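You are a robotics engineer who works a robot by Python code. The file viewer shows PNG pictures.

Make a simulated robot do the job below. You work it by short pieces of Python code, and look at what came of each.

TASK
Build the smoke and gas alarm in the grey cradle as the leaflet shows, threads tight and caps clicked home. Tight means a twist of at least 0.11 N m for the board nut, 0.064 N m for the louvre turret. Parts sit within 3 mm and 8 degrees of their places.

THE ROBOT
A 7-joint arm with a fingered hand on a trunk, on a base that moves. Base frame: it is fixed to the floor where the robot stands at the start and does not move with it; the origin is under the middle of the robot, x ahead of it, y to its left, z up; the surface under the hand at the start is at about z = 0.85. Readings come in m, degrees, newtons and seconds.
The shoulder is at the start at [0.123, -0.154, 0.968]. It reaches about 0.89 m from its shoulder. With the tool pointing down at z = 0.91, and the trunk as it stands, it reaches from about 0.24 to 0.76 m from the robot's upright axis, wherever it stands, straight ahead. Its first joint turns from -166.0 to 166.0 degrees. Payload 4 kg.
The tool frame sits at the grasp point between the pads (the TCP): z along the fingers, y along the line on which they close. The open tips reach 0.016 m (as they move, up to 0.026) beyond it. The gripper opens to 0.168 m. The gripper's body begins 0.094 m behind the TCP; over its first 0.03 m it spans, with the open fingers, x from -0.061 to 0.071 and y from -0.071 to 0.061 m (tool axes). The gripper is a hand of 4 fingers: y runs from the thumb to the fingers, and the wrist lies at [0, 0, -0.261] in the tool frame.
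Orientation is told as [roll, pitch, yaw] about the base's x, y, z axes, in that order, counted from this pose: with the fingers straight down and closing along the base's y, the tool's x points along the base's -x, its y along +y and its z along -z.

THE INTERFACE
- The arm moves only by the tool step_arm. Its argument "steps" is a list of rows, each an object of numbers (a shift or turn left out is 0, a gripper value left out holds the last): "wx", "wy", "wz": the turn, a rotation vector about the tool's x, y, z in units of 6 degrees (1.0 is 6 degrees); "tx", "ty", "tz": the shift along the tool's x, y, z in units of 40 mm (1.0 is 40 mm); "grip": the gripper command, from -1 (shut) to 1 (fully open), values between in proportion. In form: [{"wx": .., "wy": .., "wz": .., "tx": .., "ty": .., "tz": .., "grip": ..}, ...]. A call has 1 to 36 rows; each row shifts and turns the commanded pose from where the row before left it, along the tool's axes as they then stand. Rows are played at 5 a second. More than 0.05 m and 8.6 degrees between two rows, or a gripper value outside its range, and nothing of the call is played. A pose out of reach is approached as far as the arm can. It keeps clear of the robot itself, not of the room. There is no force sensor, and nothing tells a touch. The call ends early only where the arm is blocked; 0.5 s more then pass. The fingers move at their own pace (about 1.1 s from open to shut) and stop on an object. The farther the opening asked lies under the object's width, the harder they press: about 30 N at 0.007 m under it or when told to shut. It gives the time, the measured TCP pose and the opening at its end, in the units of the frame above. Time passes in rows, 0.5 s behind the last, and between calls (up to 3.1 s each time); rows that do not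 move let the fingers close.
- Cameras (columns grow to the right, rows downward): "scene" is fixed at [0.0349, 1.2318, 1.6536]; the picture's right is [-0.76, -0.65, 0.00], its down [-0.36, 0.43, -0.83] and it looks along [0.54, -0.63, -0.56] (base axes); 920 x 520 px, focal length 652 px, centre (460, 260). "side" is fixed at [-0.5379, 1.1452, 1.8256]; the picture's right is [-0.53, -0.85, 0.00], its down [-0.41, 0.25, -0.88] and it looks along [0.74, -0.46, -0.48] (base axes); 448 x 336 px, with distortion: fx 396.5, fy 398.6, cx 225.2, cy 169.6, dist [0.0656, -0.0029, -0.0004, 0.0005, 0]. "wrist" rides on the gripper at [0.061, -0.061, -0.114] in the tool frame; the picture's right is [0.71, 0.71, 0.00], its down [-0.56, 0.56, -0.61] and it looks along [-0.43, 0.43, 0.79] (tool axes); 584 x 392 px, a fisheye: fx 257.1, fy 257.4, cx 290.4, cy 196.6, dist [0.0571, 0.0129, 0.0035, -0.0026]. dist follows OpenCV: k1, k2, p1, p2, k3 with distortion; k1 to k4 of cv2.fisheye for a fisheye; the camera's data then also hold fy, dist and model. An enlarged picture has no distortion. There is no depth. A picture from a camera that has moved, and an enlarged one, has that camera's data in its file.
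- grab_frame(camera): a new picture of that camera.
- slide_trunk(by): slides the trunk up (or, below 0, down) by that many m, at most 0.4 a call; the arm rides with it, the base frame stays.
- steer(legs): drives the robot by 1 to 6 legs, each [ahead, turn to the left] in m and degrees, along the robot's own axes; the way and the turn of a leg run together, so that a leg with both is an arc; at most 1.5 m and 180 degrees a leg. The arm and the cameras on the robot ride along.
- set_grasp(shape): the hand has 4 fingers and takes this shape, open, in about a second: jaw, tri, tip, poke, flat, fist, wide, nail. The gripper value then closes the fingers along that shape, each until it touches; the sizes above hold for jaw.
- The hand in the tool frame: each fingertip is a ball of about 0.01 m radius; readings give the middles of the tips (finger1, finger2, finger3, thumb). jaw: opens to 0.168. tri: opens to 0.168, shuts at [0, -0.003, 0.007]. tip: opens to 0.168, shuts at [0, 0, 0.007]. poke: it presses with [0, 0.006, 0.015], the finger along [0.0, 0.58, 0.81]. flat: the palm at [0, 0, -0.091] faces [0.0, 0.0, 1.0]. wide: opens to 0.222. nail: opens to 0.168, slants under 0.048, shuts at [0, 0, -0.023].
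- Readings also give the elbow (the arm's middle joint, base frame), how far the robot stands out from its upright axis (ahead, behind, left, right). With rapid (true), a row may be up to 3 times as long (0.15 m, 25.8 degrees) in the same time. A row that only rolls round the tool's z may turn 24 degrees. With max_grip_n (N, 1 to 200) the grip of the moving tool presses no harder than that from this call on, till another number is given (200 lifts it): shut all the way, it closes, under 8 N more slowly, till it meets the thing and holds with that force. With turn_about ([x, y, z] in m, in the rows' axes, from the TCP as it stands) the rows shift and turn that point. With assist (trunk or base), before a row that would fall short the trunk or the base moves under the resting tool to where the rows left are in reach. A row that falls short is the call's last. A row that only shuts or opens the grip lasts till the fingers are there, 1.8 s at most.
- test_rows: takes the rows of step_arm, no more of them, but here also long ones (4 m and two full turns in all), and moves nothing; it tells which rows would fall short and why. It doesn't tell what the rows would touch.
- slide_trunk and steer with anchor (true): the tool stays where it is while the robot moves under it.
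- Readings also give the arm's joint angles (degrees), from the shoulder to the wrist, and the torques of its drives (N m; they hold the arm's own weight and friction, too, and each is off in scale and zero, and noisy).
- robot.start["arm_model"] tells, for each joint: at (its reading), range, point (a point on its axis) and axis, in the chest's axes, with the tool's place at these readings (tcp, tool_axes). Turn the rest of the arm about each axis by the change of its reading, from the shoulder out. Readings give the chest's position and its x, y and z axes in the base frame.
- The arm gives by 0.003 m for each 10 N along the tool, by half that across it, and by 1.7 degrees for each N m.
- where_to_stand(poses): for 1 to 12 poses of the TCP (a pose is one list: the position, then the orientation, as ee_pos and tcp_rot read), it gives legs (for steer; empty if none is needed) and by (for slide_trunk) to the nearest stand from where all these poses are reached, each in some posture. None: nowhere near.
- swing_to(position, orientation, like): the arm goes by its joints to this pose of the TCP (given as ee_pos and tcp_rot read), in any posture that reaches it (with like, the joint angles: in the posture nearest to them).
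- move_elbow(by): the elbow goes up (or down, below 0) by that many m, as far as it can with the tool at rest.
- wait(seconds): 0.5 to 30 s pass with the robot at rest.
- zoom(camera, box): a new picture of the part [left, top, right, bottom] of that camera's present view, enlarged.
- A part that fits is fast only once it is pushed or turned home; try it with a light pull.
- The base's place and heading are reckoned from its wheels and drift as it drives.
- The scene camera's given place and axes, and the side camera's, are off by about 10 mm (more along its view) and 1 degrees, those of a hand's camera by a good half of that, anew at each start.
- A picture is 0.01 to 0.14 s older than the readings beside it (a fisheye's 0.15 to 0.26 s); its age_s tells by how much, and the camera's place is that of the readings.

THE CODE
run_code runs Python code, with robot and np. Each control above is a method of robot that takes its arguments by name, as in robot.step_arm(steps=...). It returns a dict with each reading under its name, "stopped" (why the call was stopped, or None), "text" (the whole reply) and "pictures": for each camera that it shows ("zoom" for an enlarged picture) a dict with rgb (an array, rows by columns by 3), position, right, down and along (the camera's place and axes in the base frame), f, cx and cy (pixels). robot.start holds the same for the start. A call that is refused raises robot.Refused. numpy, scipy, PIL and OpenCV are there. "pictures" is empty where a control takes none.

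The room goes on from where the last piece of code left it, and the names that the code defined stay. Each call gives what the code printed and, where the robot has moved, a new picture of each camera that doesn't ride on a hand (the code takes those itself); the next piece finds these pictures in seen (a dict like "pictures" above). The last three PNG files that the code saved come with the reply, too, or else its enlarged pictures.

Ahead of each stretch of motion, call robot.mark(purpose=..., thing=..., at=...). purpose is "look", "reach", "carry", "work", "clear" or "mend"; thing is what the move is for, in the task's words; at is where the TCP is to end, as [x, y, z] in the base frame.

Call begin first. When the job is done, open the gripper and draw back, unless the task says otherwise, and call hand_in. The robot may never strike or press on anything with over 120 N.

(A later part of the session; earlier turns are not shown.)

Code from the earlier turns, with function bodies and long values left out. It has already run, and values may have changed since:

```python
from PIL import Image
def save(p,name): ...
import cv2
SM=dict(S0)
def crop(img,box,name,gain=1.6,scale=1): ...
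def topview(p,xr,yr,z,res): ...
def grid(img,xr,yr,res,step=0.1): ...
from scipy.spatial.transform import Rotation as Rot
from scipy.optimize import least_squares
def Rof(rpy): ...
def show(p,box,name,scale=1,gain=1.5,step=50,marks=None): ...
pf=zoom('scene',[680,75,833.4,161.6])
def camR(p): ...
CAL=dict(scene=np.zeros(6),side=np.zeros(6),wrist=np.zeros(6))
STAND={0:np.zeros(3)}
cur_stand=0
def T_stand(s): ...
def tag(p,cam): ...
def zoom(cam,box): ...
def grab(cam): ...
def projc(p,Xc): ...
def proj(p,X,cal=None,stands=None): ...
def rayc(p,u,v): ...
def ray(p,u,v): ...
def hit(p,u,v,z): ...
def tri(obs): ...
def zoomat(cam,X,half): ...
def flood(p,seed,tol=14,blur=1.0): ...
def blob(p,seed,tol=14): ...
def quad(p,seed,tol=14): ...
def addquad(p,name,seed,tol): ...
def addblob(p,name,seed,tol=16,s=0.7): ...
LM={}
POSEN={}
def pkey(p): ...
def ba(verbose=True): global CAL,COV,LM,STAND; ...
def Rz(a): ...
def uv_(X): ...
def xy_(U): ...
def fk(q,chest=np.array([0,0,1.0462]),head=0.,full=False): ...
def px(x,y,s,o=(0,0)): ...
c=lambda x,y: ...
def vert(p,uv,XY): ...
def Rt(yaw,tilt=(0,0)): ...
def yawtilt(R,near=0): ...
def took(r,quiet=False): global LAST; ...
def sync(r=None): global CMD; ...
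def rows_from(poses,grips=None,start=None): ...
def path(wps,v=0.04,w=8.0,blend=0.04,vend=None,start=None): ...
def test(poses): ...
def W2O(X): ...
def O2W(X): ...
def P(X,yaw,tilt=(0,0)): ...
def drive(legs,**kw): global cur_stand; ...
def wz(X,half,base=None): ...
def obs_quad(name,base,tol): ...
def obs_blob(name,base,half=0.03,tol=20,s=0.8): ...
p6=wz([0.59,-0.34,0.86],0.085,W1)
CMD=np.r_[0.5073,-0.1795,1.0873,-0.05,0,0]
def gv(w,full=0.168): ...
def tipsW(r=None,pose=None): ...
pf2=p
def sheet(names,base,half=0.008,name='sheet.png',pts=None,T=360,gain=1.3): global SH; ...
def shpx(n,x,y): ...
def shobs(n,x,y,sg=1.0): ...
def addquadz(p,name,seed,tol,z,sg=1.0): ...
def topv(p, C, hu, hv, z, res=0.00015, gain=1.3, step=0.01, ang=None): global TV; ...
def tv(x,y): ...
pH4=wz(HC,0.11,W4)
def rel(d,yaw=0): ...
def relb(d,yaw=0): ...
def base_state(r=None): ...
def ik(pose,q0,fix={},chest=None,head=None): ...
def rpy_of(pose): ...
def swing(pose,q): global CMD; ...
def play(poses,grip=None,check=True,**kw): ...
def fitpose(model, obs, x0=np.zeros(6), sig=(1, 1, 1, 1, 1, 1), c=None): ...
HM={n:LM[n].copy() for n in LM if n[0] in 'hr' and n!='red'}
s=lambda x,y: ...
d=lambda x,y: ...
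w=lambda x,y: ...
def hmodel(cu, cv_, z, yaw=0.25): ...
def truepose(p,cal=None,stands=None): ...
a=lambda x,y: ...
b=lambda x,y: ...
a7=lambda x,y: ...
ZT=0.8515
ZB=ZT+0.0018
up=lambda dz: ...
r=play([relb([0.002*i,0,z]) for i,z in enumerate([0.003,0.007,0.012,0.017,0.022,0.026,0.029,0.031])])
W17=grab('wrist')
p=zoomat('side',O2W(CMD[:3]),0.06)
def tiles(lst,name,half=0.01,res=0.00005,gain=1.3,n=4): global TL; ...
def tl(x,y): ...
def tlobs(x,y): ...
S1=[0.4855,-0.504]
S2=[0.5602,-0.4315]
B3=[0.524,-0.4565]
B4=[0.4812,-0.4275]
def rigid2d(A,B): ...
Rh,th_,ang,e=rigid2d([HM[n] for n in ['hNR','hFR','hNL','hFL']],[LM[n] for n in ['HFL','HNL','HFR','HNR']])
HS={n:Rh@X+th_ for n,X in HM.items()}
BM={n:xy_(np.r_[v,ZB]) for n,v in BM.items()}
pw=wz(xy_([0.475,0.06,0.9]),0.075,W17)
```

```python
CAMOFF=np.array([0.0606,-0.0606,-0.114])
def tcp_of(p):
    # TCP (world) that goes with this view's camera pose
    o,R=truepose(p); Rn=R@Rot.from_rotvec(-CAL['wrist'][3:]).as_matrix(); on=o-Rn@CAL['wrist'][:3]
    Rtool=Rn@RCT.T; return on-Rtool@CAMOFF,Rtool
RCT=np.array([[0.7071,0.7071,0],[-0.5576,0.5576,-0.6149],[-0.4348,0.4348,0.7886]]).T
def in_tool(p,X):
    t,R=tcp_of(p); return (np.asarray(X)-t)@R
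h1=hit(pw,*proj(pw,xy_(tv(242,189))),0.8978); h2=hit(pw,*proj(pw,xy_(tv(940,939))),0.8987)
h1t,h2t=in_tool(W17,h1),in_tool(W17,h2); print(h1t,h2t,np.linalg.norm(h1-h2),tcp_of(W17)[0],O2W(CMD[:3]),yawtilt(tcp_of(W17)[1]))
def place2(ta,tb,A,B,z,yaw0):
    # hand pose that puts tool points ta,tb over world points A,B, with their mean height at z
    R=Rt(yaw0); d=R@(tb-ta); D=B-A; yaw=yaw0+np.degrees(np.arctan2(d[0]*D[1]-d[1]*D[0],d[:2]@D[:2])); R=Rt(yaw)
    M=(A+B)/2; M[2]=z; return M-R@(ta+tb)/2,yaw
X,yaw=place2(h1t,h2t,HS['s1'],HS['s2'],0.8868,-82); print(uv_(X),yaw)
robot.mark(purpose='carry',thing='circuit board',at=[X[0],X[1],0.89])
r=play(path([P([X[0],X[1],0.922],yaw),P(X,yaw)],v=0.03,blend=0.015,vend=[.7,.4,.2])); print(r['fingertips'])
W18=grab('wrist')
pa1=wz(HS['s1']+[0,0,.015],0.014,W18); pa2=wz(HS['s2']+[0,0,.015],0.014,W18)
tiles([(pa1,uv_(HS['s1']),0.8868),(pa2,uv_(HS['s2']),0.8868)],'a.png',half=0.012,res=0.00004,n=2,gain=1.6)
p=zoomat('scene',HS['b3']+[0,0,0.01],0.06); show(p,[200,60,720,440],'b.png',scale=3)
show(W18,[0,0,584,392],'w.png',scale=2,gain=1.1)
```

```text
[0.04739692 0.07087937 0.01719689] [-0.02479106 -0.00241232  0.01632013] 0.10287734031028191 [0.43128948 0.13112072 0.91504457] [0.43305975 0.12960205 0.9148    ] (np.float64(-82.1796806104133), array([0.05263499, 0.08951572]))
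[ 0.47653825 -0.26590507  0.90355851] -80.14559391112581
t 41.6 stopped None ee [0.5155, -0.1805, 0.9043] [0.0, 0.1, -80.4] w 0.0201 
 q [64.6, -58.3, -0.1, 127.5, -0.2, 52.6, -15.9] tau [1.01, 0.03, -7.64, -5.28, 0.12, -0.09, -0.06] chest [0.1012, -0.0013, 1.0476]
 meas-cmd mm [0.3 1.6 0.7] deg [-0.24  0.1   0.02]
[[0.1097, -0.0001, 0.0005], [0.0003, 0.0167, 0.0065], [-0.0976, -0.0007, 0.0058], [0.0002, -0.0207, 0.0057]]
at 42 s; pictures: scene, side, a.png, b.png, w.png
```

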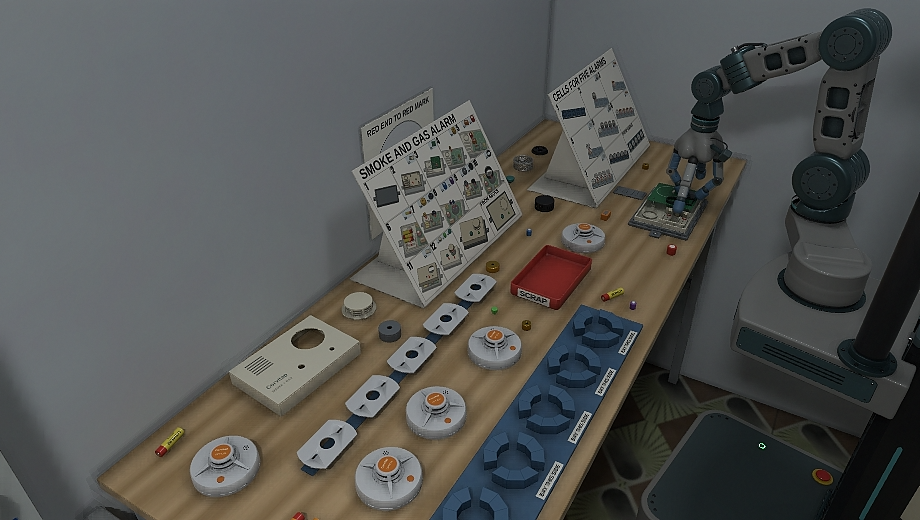

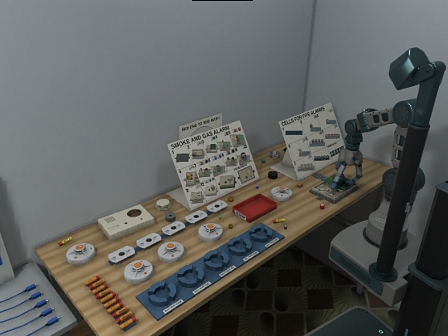

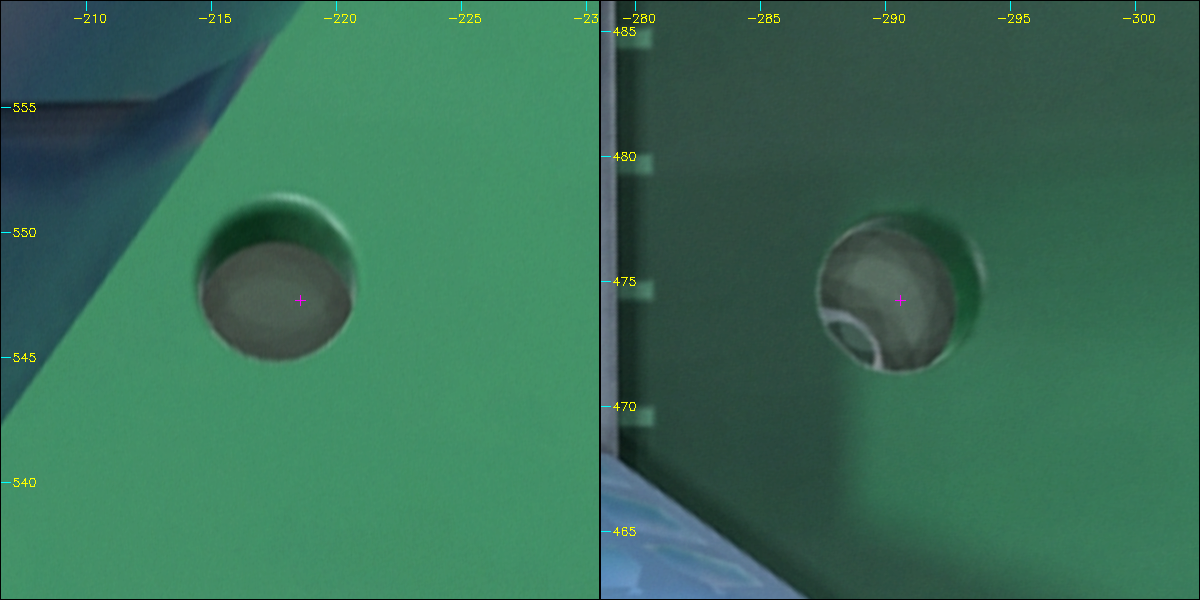

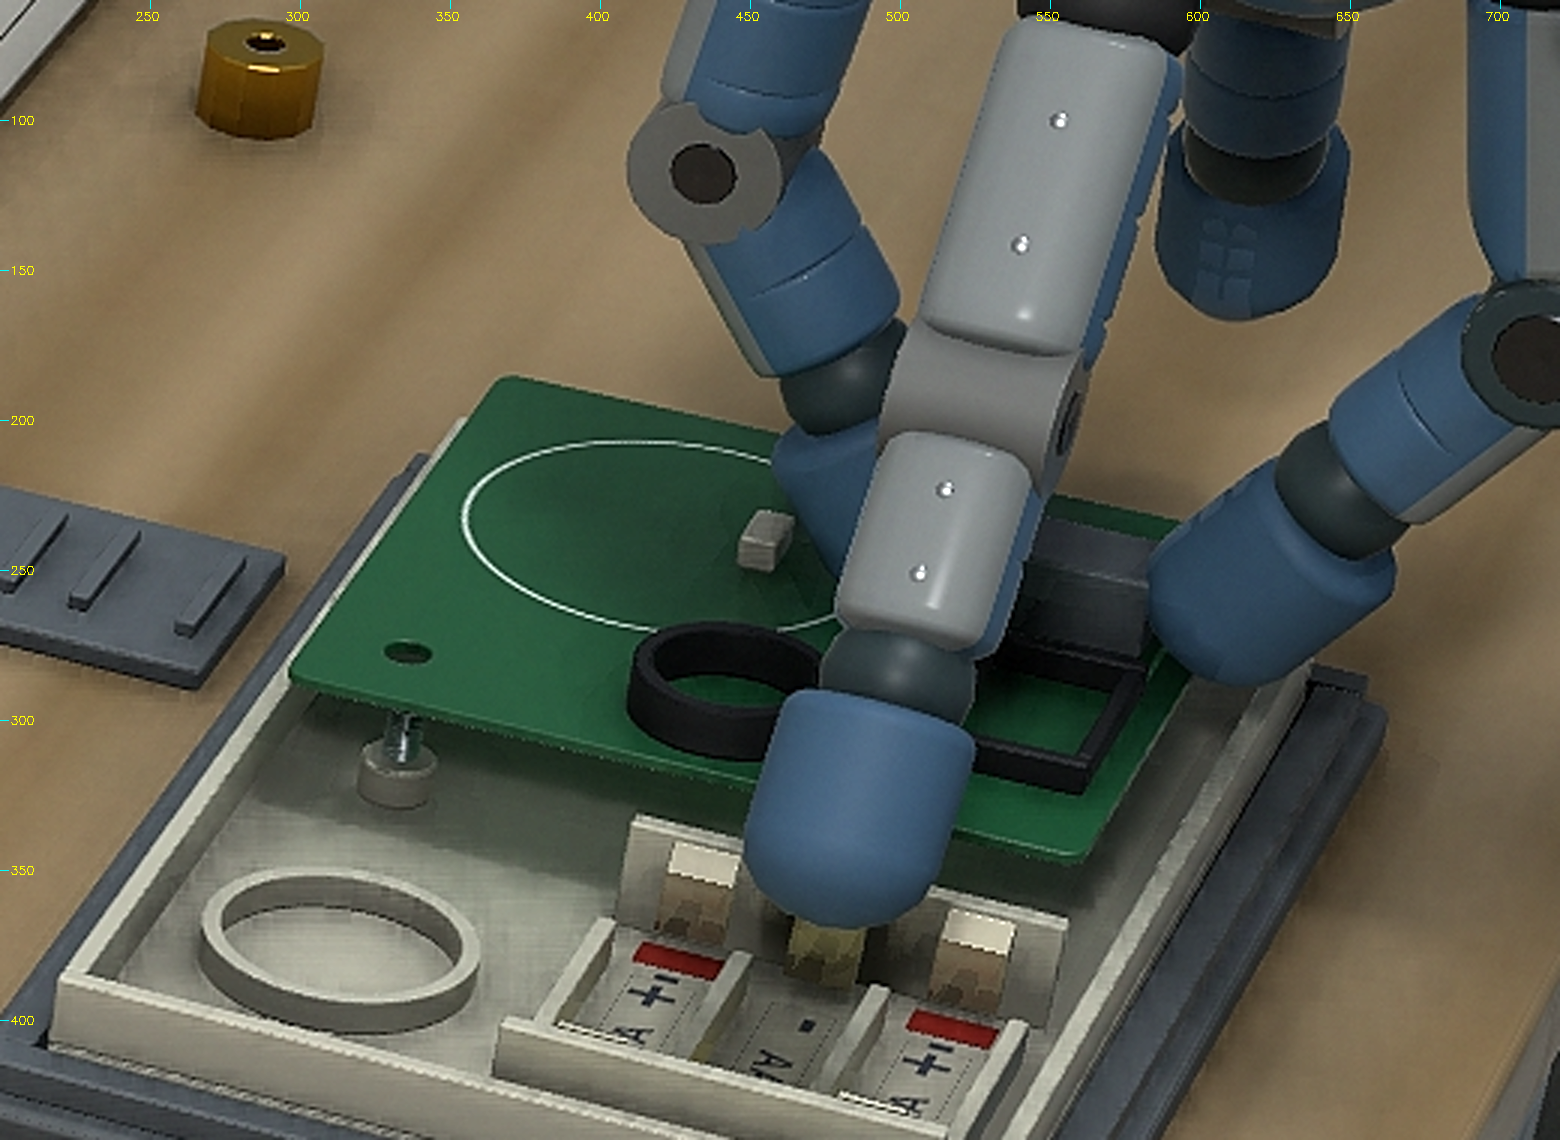

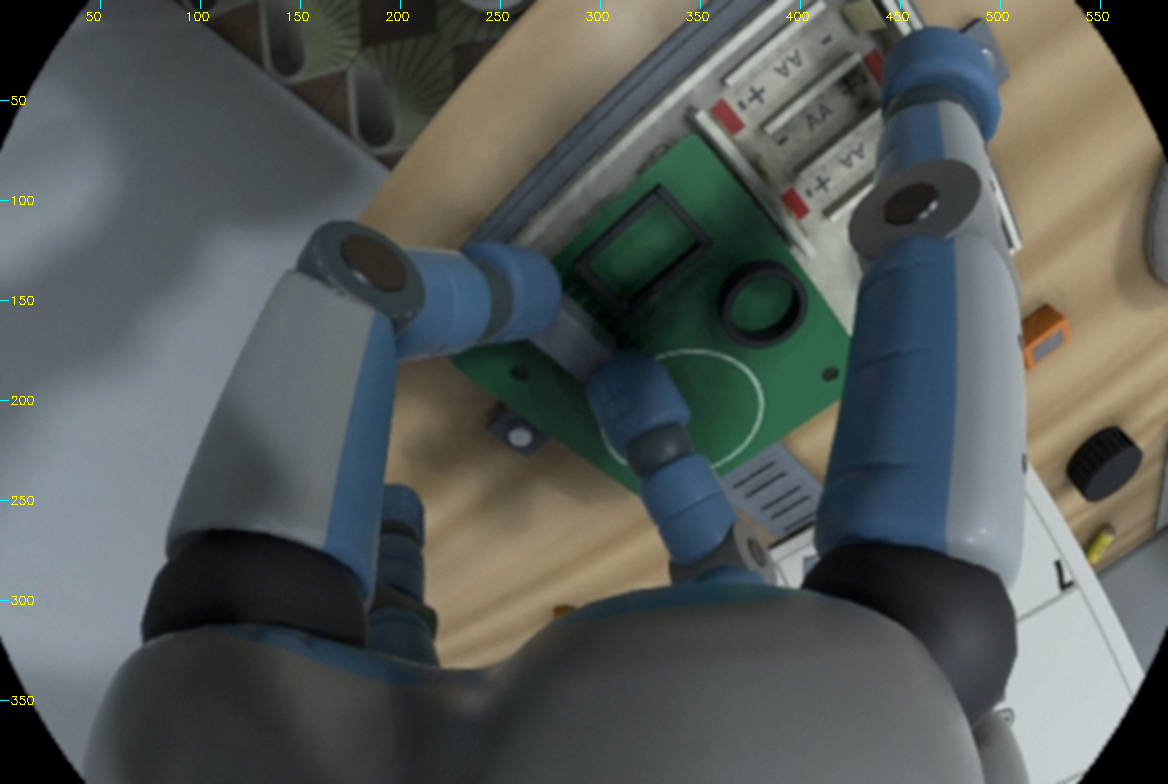

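```python
oh1=tlobs(277,277); oh2=tlobs(901,291); os2=tlobs(832,362)
sheet(['r3NR','r3FR','r1NR','r1FR','r2FL','hNR'],W18,pts=HS,half=0.005,T=300)
```

```text
at 42 s; pictures: sheet.png
```

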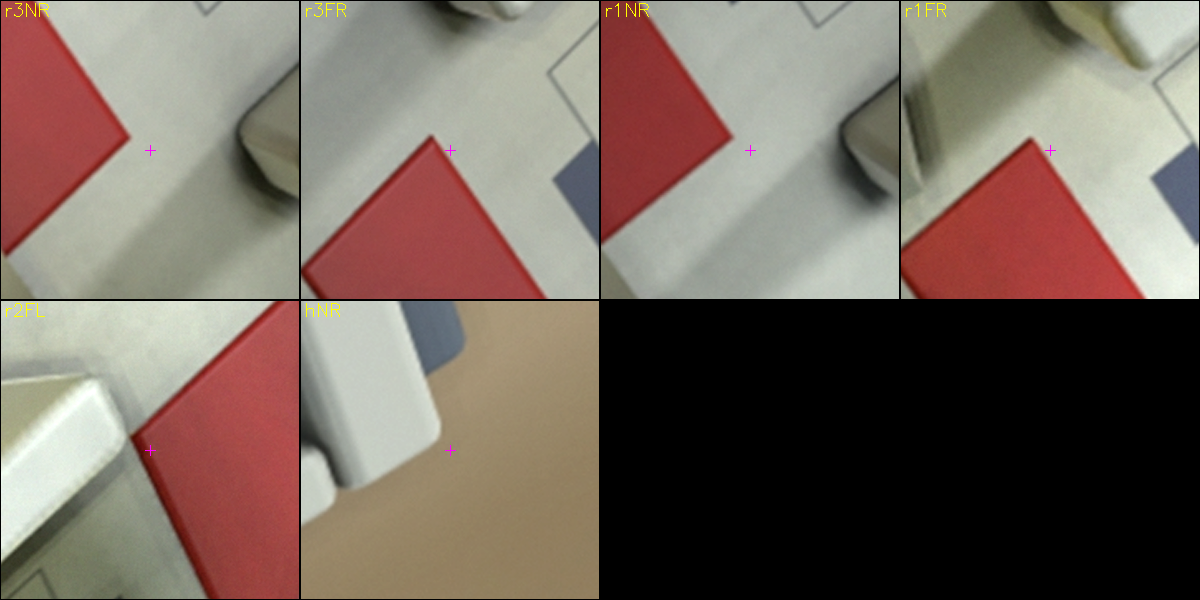

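```python
def locate(obs,pts,psig=0.001,rsig=0.1,sg=1.5,verbose=True):
    # obs: (name,view,uv) all from one resting pose
    k=pkey(obs[0][1]); d=np.radians
    def f(x):
        c=dict(wrist=CAL['wrist']+x)
        return np.concatenate([(proj(p,pts[n],c,STAND)-uv)/sg for n,p,uv in obs]+[x/[psig,psig,psig,d(rsig),d(rsig),d(rsig)]])
    s=least_squares(f,np.zeros(6),x_scale=1e-3); POSEN[k]=s.x
    if verbose: print('cam shift (uvz mm)',(uv_(obs[0][1]['R0']@s.x[:3])*1000).round(2),np.degrees(s.x[3:]).round(2),'res px',(s.fun[:-6]*sg).round(1).tolist())
def shl(d): return [(n,)+shpx(n,*xy) for n,xy in d.items()]
locate(shl(dict(r3NR=(131,138),r3FR=(431,134),r1NR=(734,137),r1FR=(1031,137),r2FL=(130,437),hNR=(443,436))),HS)
t,R=tcp_of(W18); print('tcp',uv_(t),uv_(O2W(CMD[:3])),yawtilt(R))
z1=(t+R@h1t)[2]; z2=(t+R@h2t)[2]; print(z1,z2)
H1=hit(oh1[0],*oh1[1],z1); H2=hit(oh2[0],*oh2[1],z2)
print('h1-s1',uv_(H1-HS['s1'])*1000,'h2-s2',uv_(H2-HS['s2'])*1000, 'stud2 seen',uv_(hit(os2[0],*os2[1],0.882)-HS['s2'])*1000)
```

```text
cam shift (uvz mm) [0.94 0.29 0.16] [ 0.05 -0.08  0.01] res px [-0.1, -0.5, -0.4, 1.7, -0.5, 0.3, 0.7, 0.2, 1.4, -1.4, -1.2, -0.1]
tcp [ 0.47705224 -0.26475174  0.90486416] [ 0.47653825 -0.26590507  0.90355851] (np.float64(-80.29195845903831), array([0.21946832, 0.17743765]))
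0.8877003177654228 0.8884432140280643
h1-s1 [ 0.80173748  1.12350371 16.95669878] h2-s2 [ 0.42436191  1.11724232 18.1894358 ] stud2 seen [ 0.04294095  0.10398055 11.74622177]
at 42 s; pictures: none, as the robot has not moved
```

```python
r=play([relb([-0.0006,-0.0011,z]) for z in [-0.001,-0.002,-0.0035,-0.005,-0.0065]])
W19=grab('wrist')
pa1=wz(HS['s1']+[0,0,.011],0.014,W19); pa2=wz(HS['s2']+[0,0,.011],0.014,W19)
tiles([(pa1,uv_(HS['s1']),0.8815),(pa2,uv_(HS['s2']),0.8815)],'a.png',half=0.012,res=0.00004,n=2,gain=1.6)
```

```text
t 43.0 stopped None ee [0.5152, -0.1834, 0.8969] [0.0, 0.1, -80.4] w 0.0204 
 q [64.8, -58.2, 0.6, 128.1, -0.1, 51.2, -16.2] tau [0.24, -0.05, -7.43, -5.04, -0.04, -0.08, 0.02] chest [0.1012, -0.0014, 1.0476]
 meas-cmd mm [ 0.5 -0.2 -0.2] deg [-0.24  0.1   0.02]
at 43 s; pictures: scene, side, a.png
```

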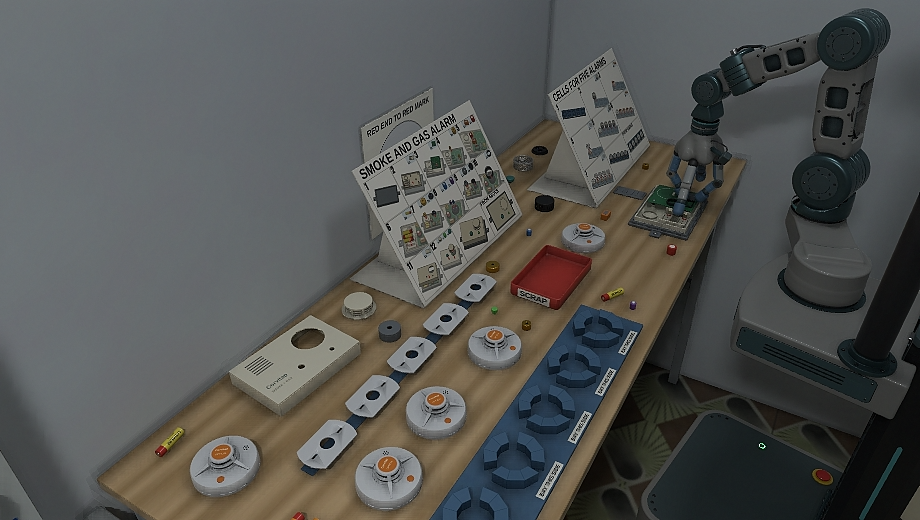

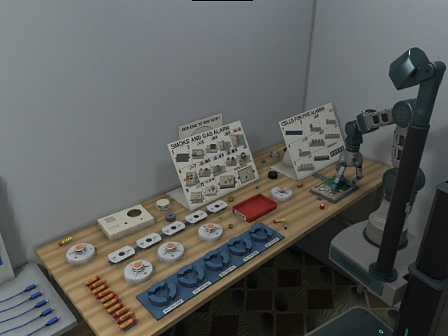

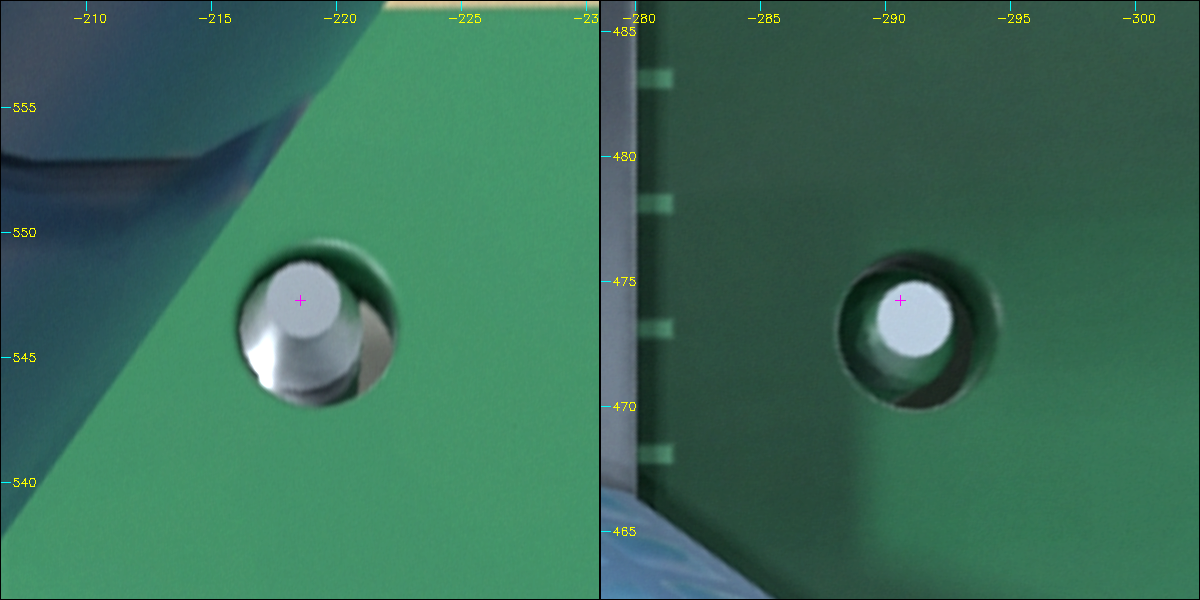

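```python
r=play([relb([0.0001,0.0003,z]) for z in [-0.0015,-0.0035,-0.0055,-0.0065]]); print(r['fingertips'])
CMDb=CMD.copy(); rb=r
pF=zoomat('scene',O2W(CMD[:3])+[0,0,0.045],0.085); show(pF,[150,0,800,520],'a.png',scale=2.5,marks=proj(pF,tipsW()))
pG=zoomat('side',O2W(CMD[:3])+[0,0,0.045],0.085); show(pG,[30,0,448,336],'b.png',scale=3.5,marks=proj(pG,tipsW()))
```

```text
t 44.0 stopped None ee [0.5136, -0.1828, 0.8922] [0.0, 0.1, -80.4] w 0.0204 
 q [64.7, -58.1, 1.5, 128.7, -0.1, 49.8, -16.3] tau [0.12, -0.17, -7.43, -5.01, -0.05, -0.05, -0.01] chest [0.1013, -0.0014, 1.0476]
 meas-cmd mm [-1.2  0.1  1.6] deg [-0.24  0.1   0.02]
[[0.1097, -0.0001, 0.0005], [0.0002, 0.0161, 0.0061], [-0.0976, -0.0007, 0.0058], [0.0002, -0.0207, 0.0057]]
at 44 s; pictures: scene, side, a.png, b.png
```

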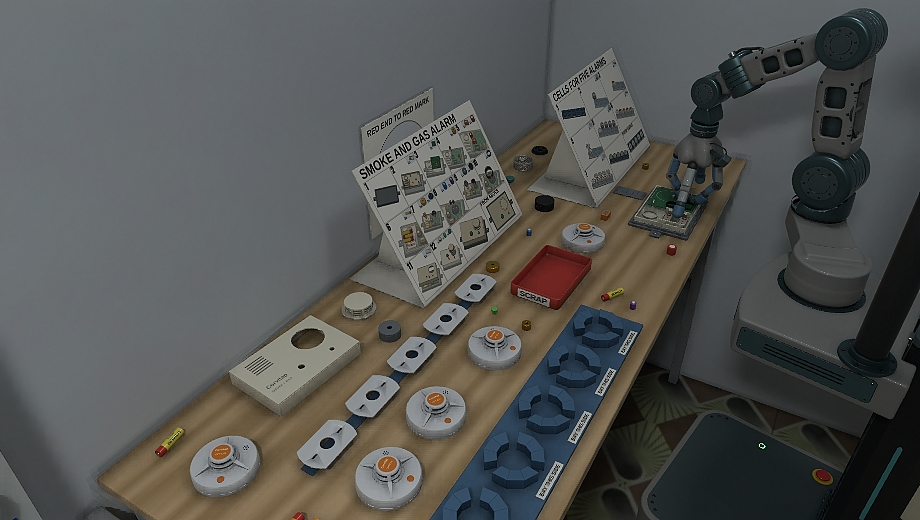

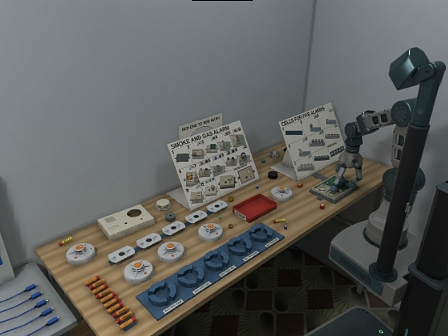

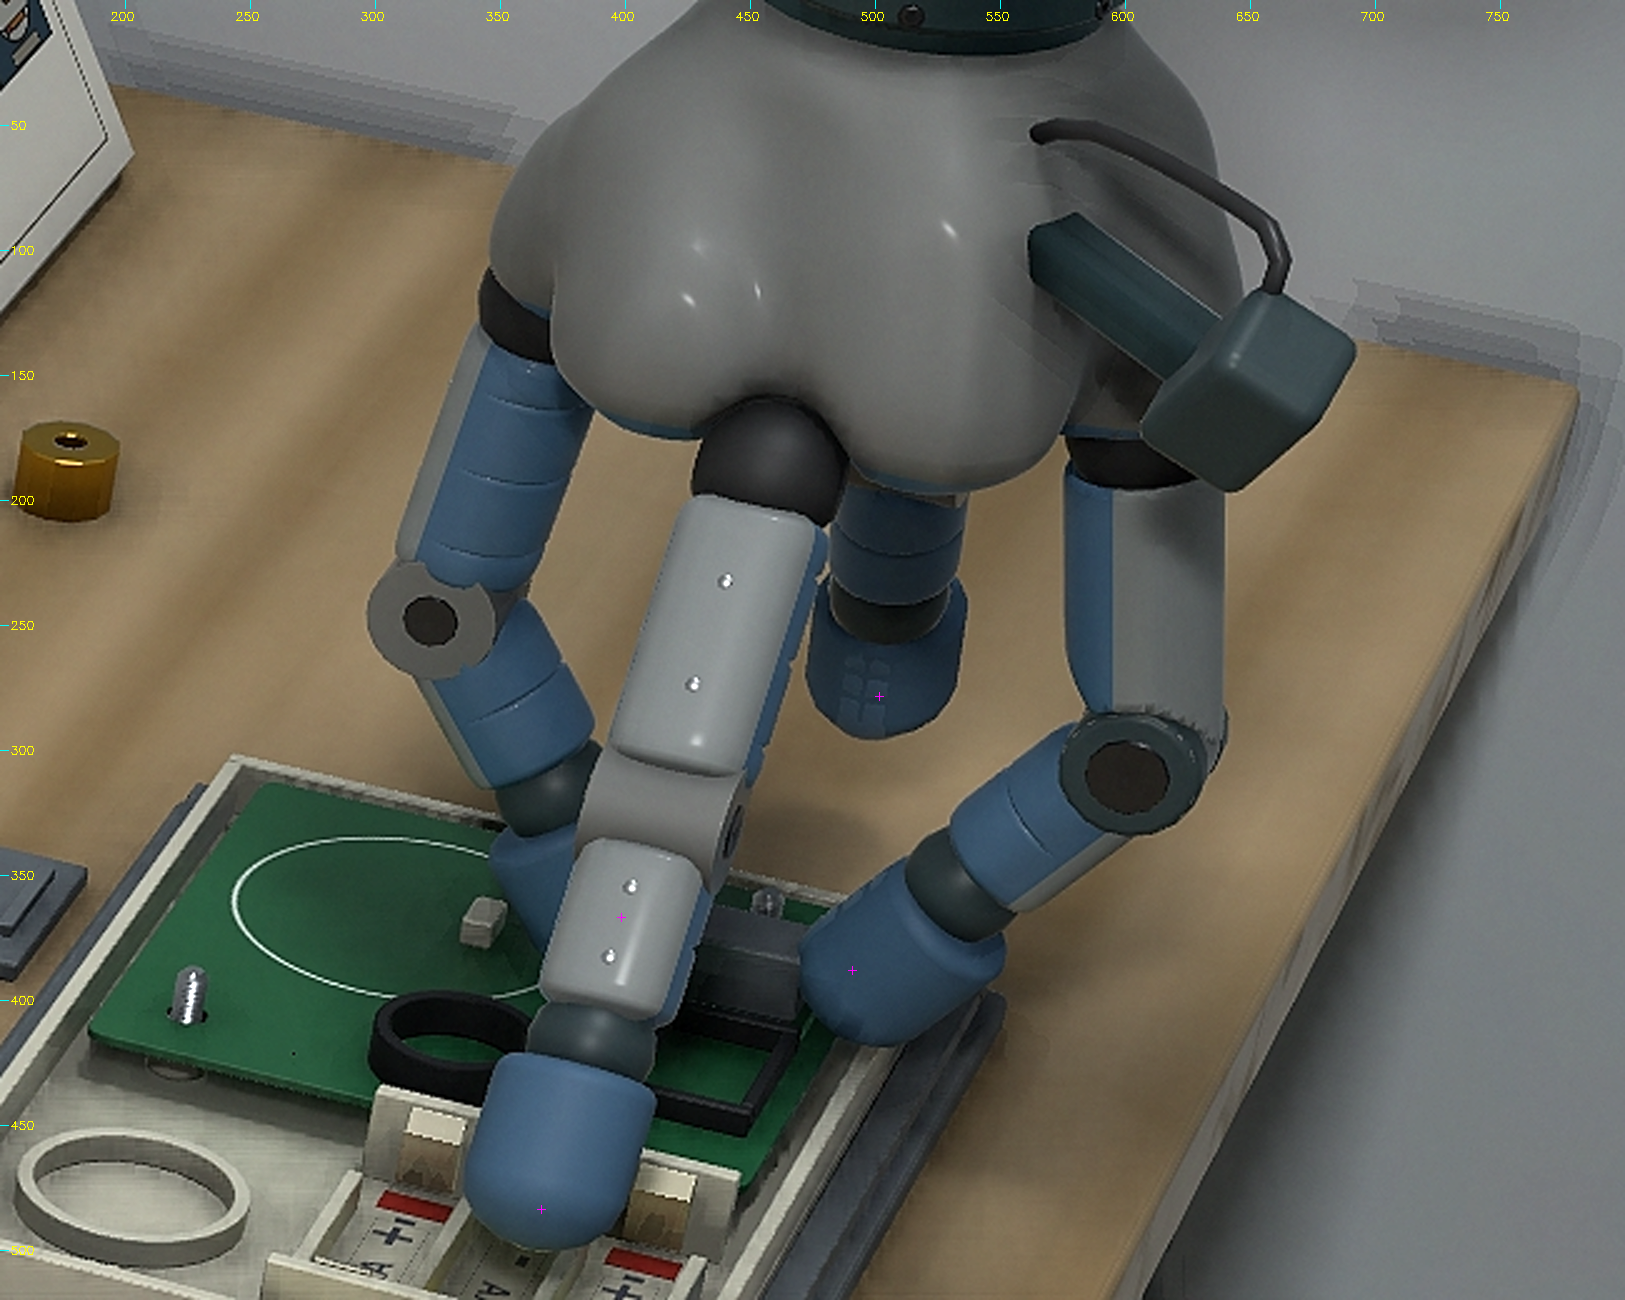

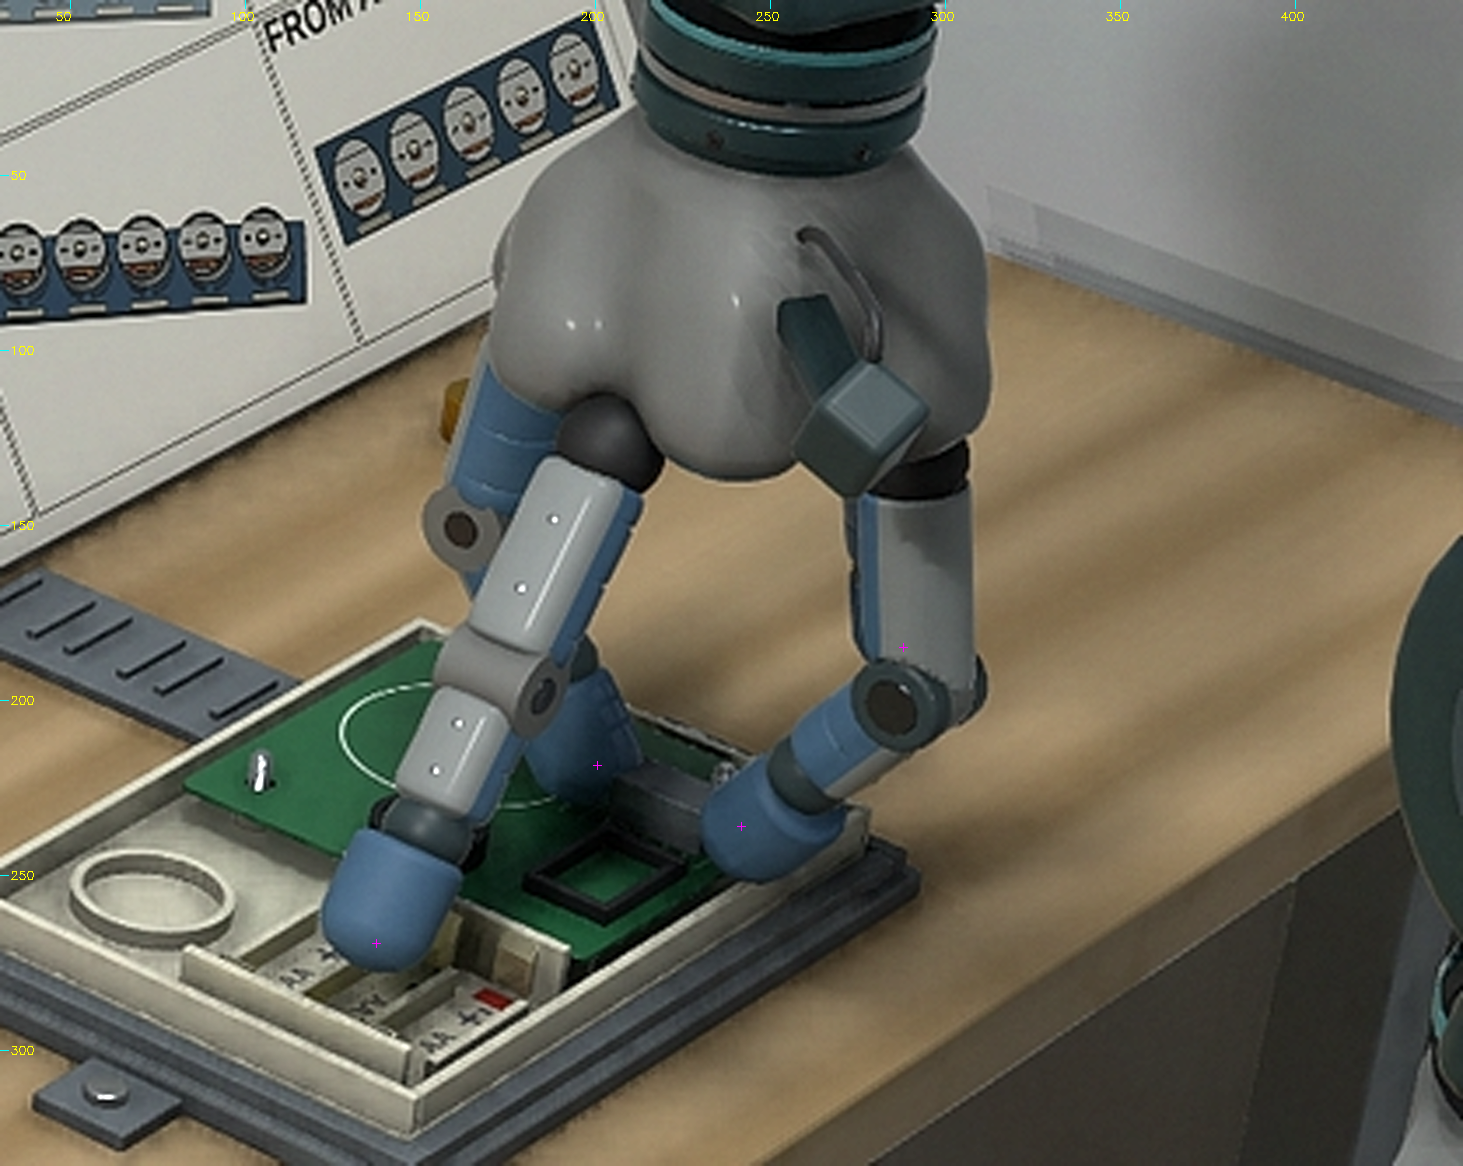

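```python
robot.mark(purpose='clear',thing='circuit board',at=list(O2W(CMD[:3])+[0,0,0.01]))
r=play([rel([0,0,z]) for z in [0.0001,0.0003,0.002,0.006]],grip=[gv(0.031)]*4); print(r['fingertips'])
def inplane(p,uv,pose,ax,off):
    # point on finger plane; ax: 'x' finger lies along tool x (normal y) or 'y'
    t=O2W(pose[:3]); R=Rt(pose[3],pose[4:6]); n=R[:,1] if ax=='x' else R[:,0]; o,d=ray(p,*uv); sg=np.sign((o-t)@n)
    X=o+d*((t+sg*off*n-o)@n)/(d@n); return ((X-t)@R*1000).round(1)
a=lambda x,y:px(x,y,2.5,(150,0)); b=lambda x,y:px(x,y,3.5,(30,0))
t_=O2W(CMDb[:3]);R_=Rt(CMDb[3])
for n,u,v in [('f2',(430,621),(460,530)),('th',(1127,777),(890,705))]: X,e=tri([(pF,a(*u)),(pG,b(*v))]); print(n,((X-t_)@R_*1000).round(1),e)
for n,u in dict(f2base=(533,300),thneck=(962,885),thbase=(1128,430),thback=(1003,955),thin=(800,955),thbot=(885,1045)).items(): print(n,inplane(pF,a(*u),CMDb,'y',0))
P0=np.r_[0.4067,-0.1798,1.0877,0,0,0]; cs=cur_stand; cur_stand=0
print('open',inplane(pf,(1385/2,521/2),P0,'x',0.012),inplane(pf,(510/2,316/2),P0,'x',0.012)); cur_stand=cs
P2=np.r_[0.571,-0.321,0.99,6,0,0]; print('mid',inplane(pf2,(1304/2,572/2),P2,'x',0.012),inplane(pf2,(562/2,421/2),P2,'x',0.012))
xr=(0.40,1.03)
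def benchview(p,ur,vr,z,res=0.0005):
    return topv(p,[(ur[0]+ur[1])/2,(vr[0]+vr[1])/2],(ur[1]-ur[0])/2,(vr[1]-vr[0])/2,z,res=res,gain=1.5,step=0.05)
Image.fromarray(benchview(SM,(0.4,1.03),(0.1,0.95),ZT)).save('t1.png')
Image.fromarray(benchview(SM,(0.4,1.03),(-0.6,0.25),ZT)).save('t2.png')
p=zoomat('scene',HS['b3'],0.06); show(p,[200,60,720,440],'b.png',scale=3)
```

```text
t 46.0 stopped None ee [0.5147, -0.1841, 0.897] [0.1, 0.1, -80.4] w 0.0309 
 q [64.7, -58.0, 0.6, 128.3, -0.1, 51.0, -16.3] tau [0.01, 0.0, -6.84, -5.4, -0.05, 0.04, -0.02] chest [0.1011, -0.0014, 1.0476]
 meas-cmd mm [-0.1 -1.2  0.4] deg [-0.24  0.12 -0.08]
[[0.1198, 0.0005, -0.009], [0.0005, 0.0235, 0.0072], [-0.1178, -0.0001, -0.0073], [0.0006, -0.0256, 0.0068]]
f2 [ 11.   52.6 -43. ] [np.float64(0.08), np.float64(0.08)]
th [ 11.8 -56.1 -44.3] [np.float64(0.43), np.float64(0.43)]
f2base [  0.   48.5 -95.6]
thneck [  0.  -34.3 -13.3]
thbase [  0.  -43.1 -95. ]
thback [ -0.  -42.7  -2.9]
thin [  0.  -12.4   5.4]
thbot [  0.  -28.2  17.5]
open [ 76.4  12.  -50.7] [-75.8  12.  -50.7]
mid [ 77.   12.  -51.2] [-74.7  12.  -50.4]
at 46 s; pictures: scene, side, t1.png, t2.png, b.png
```

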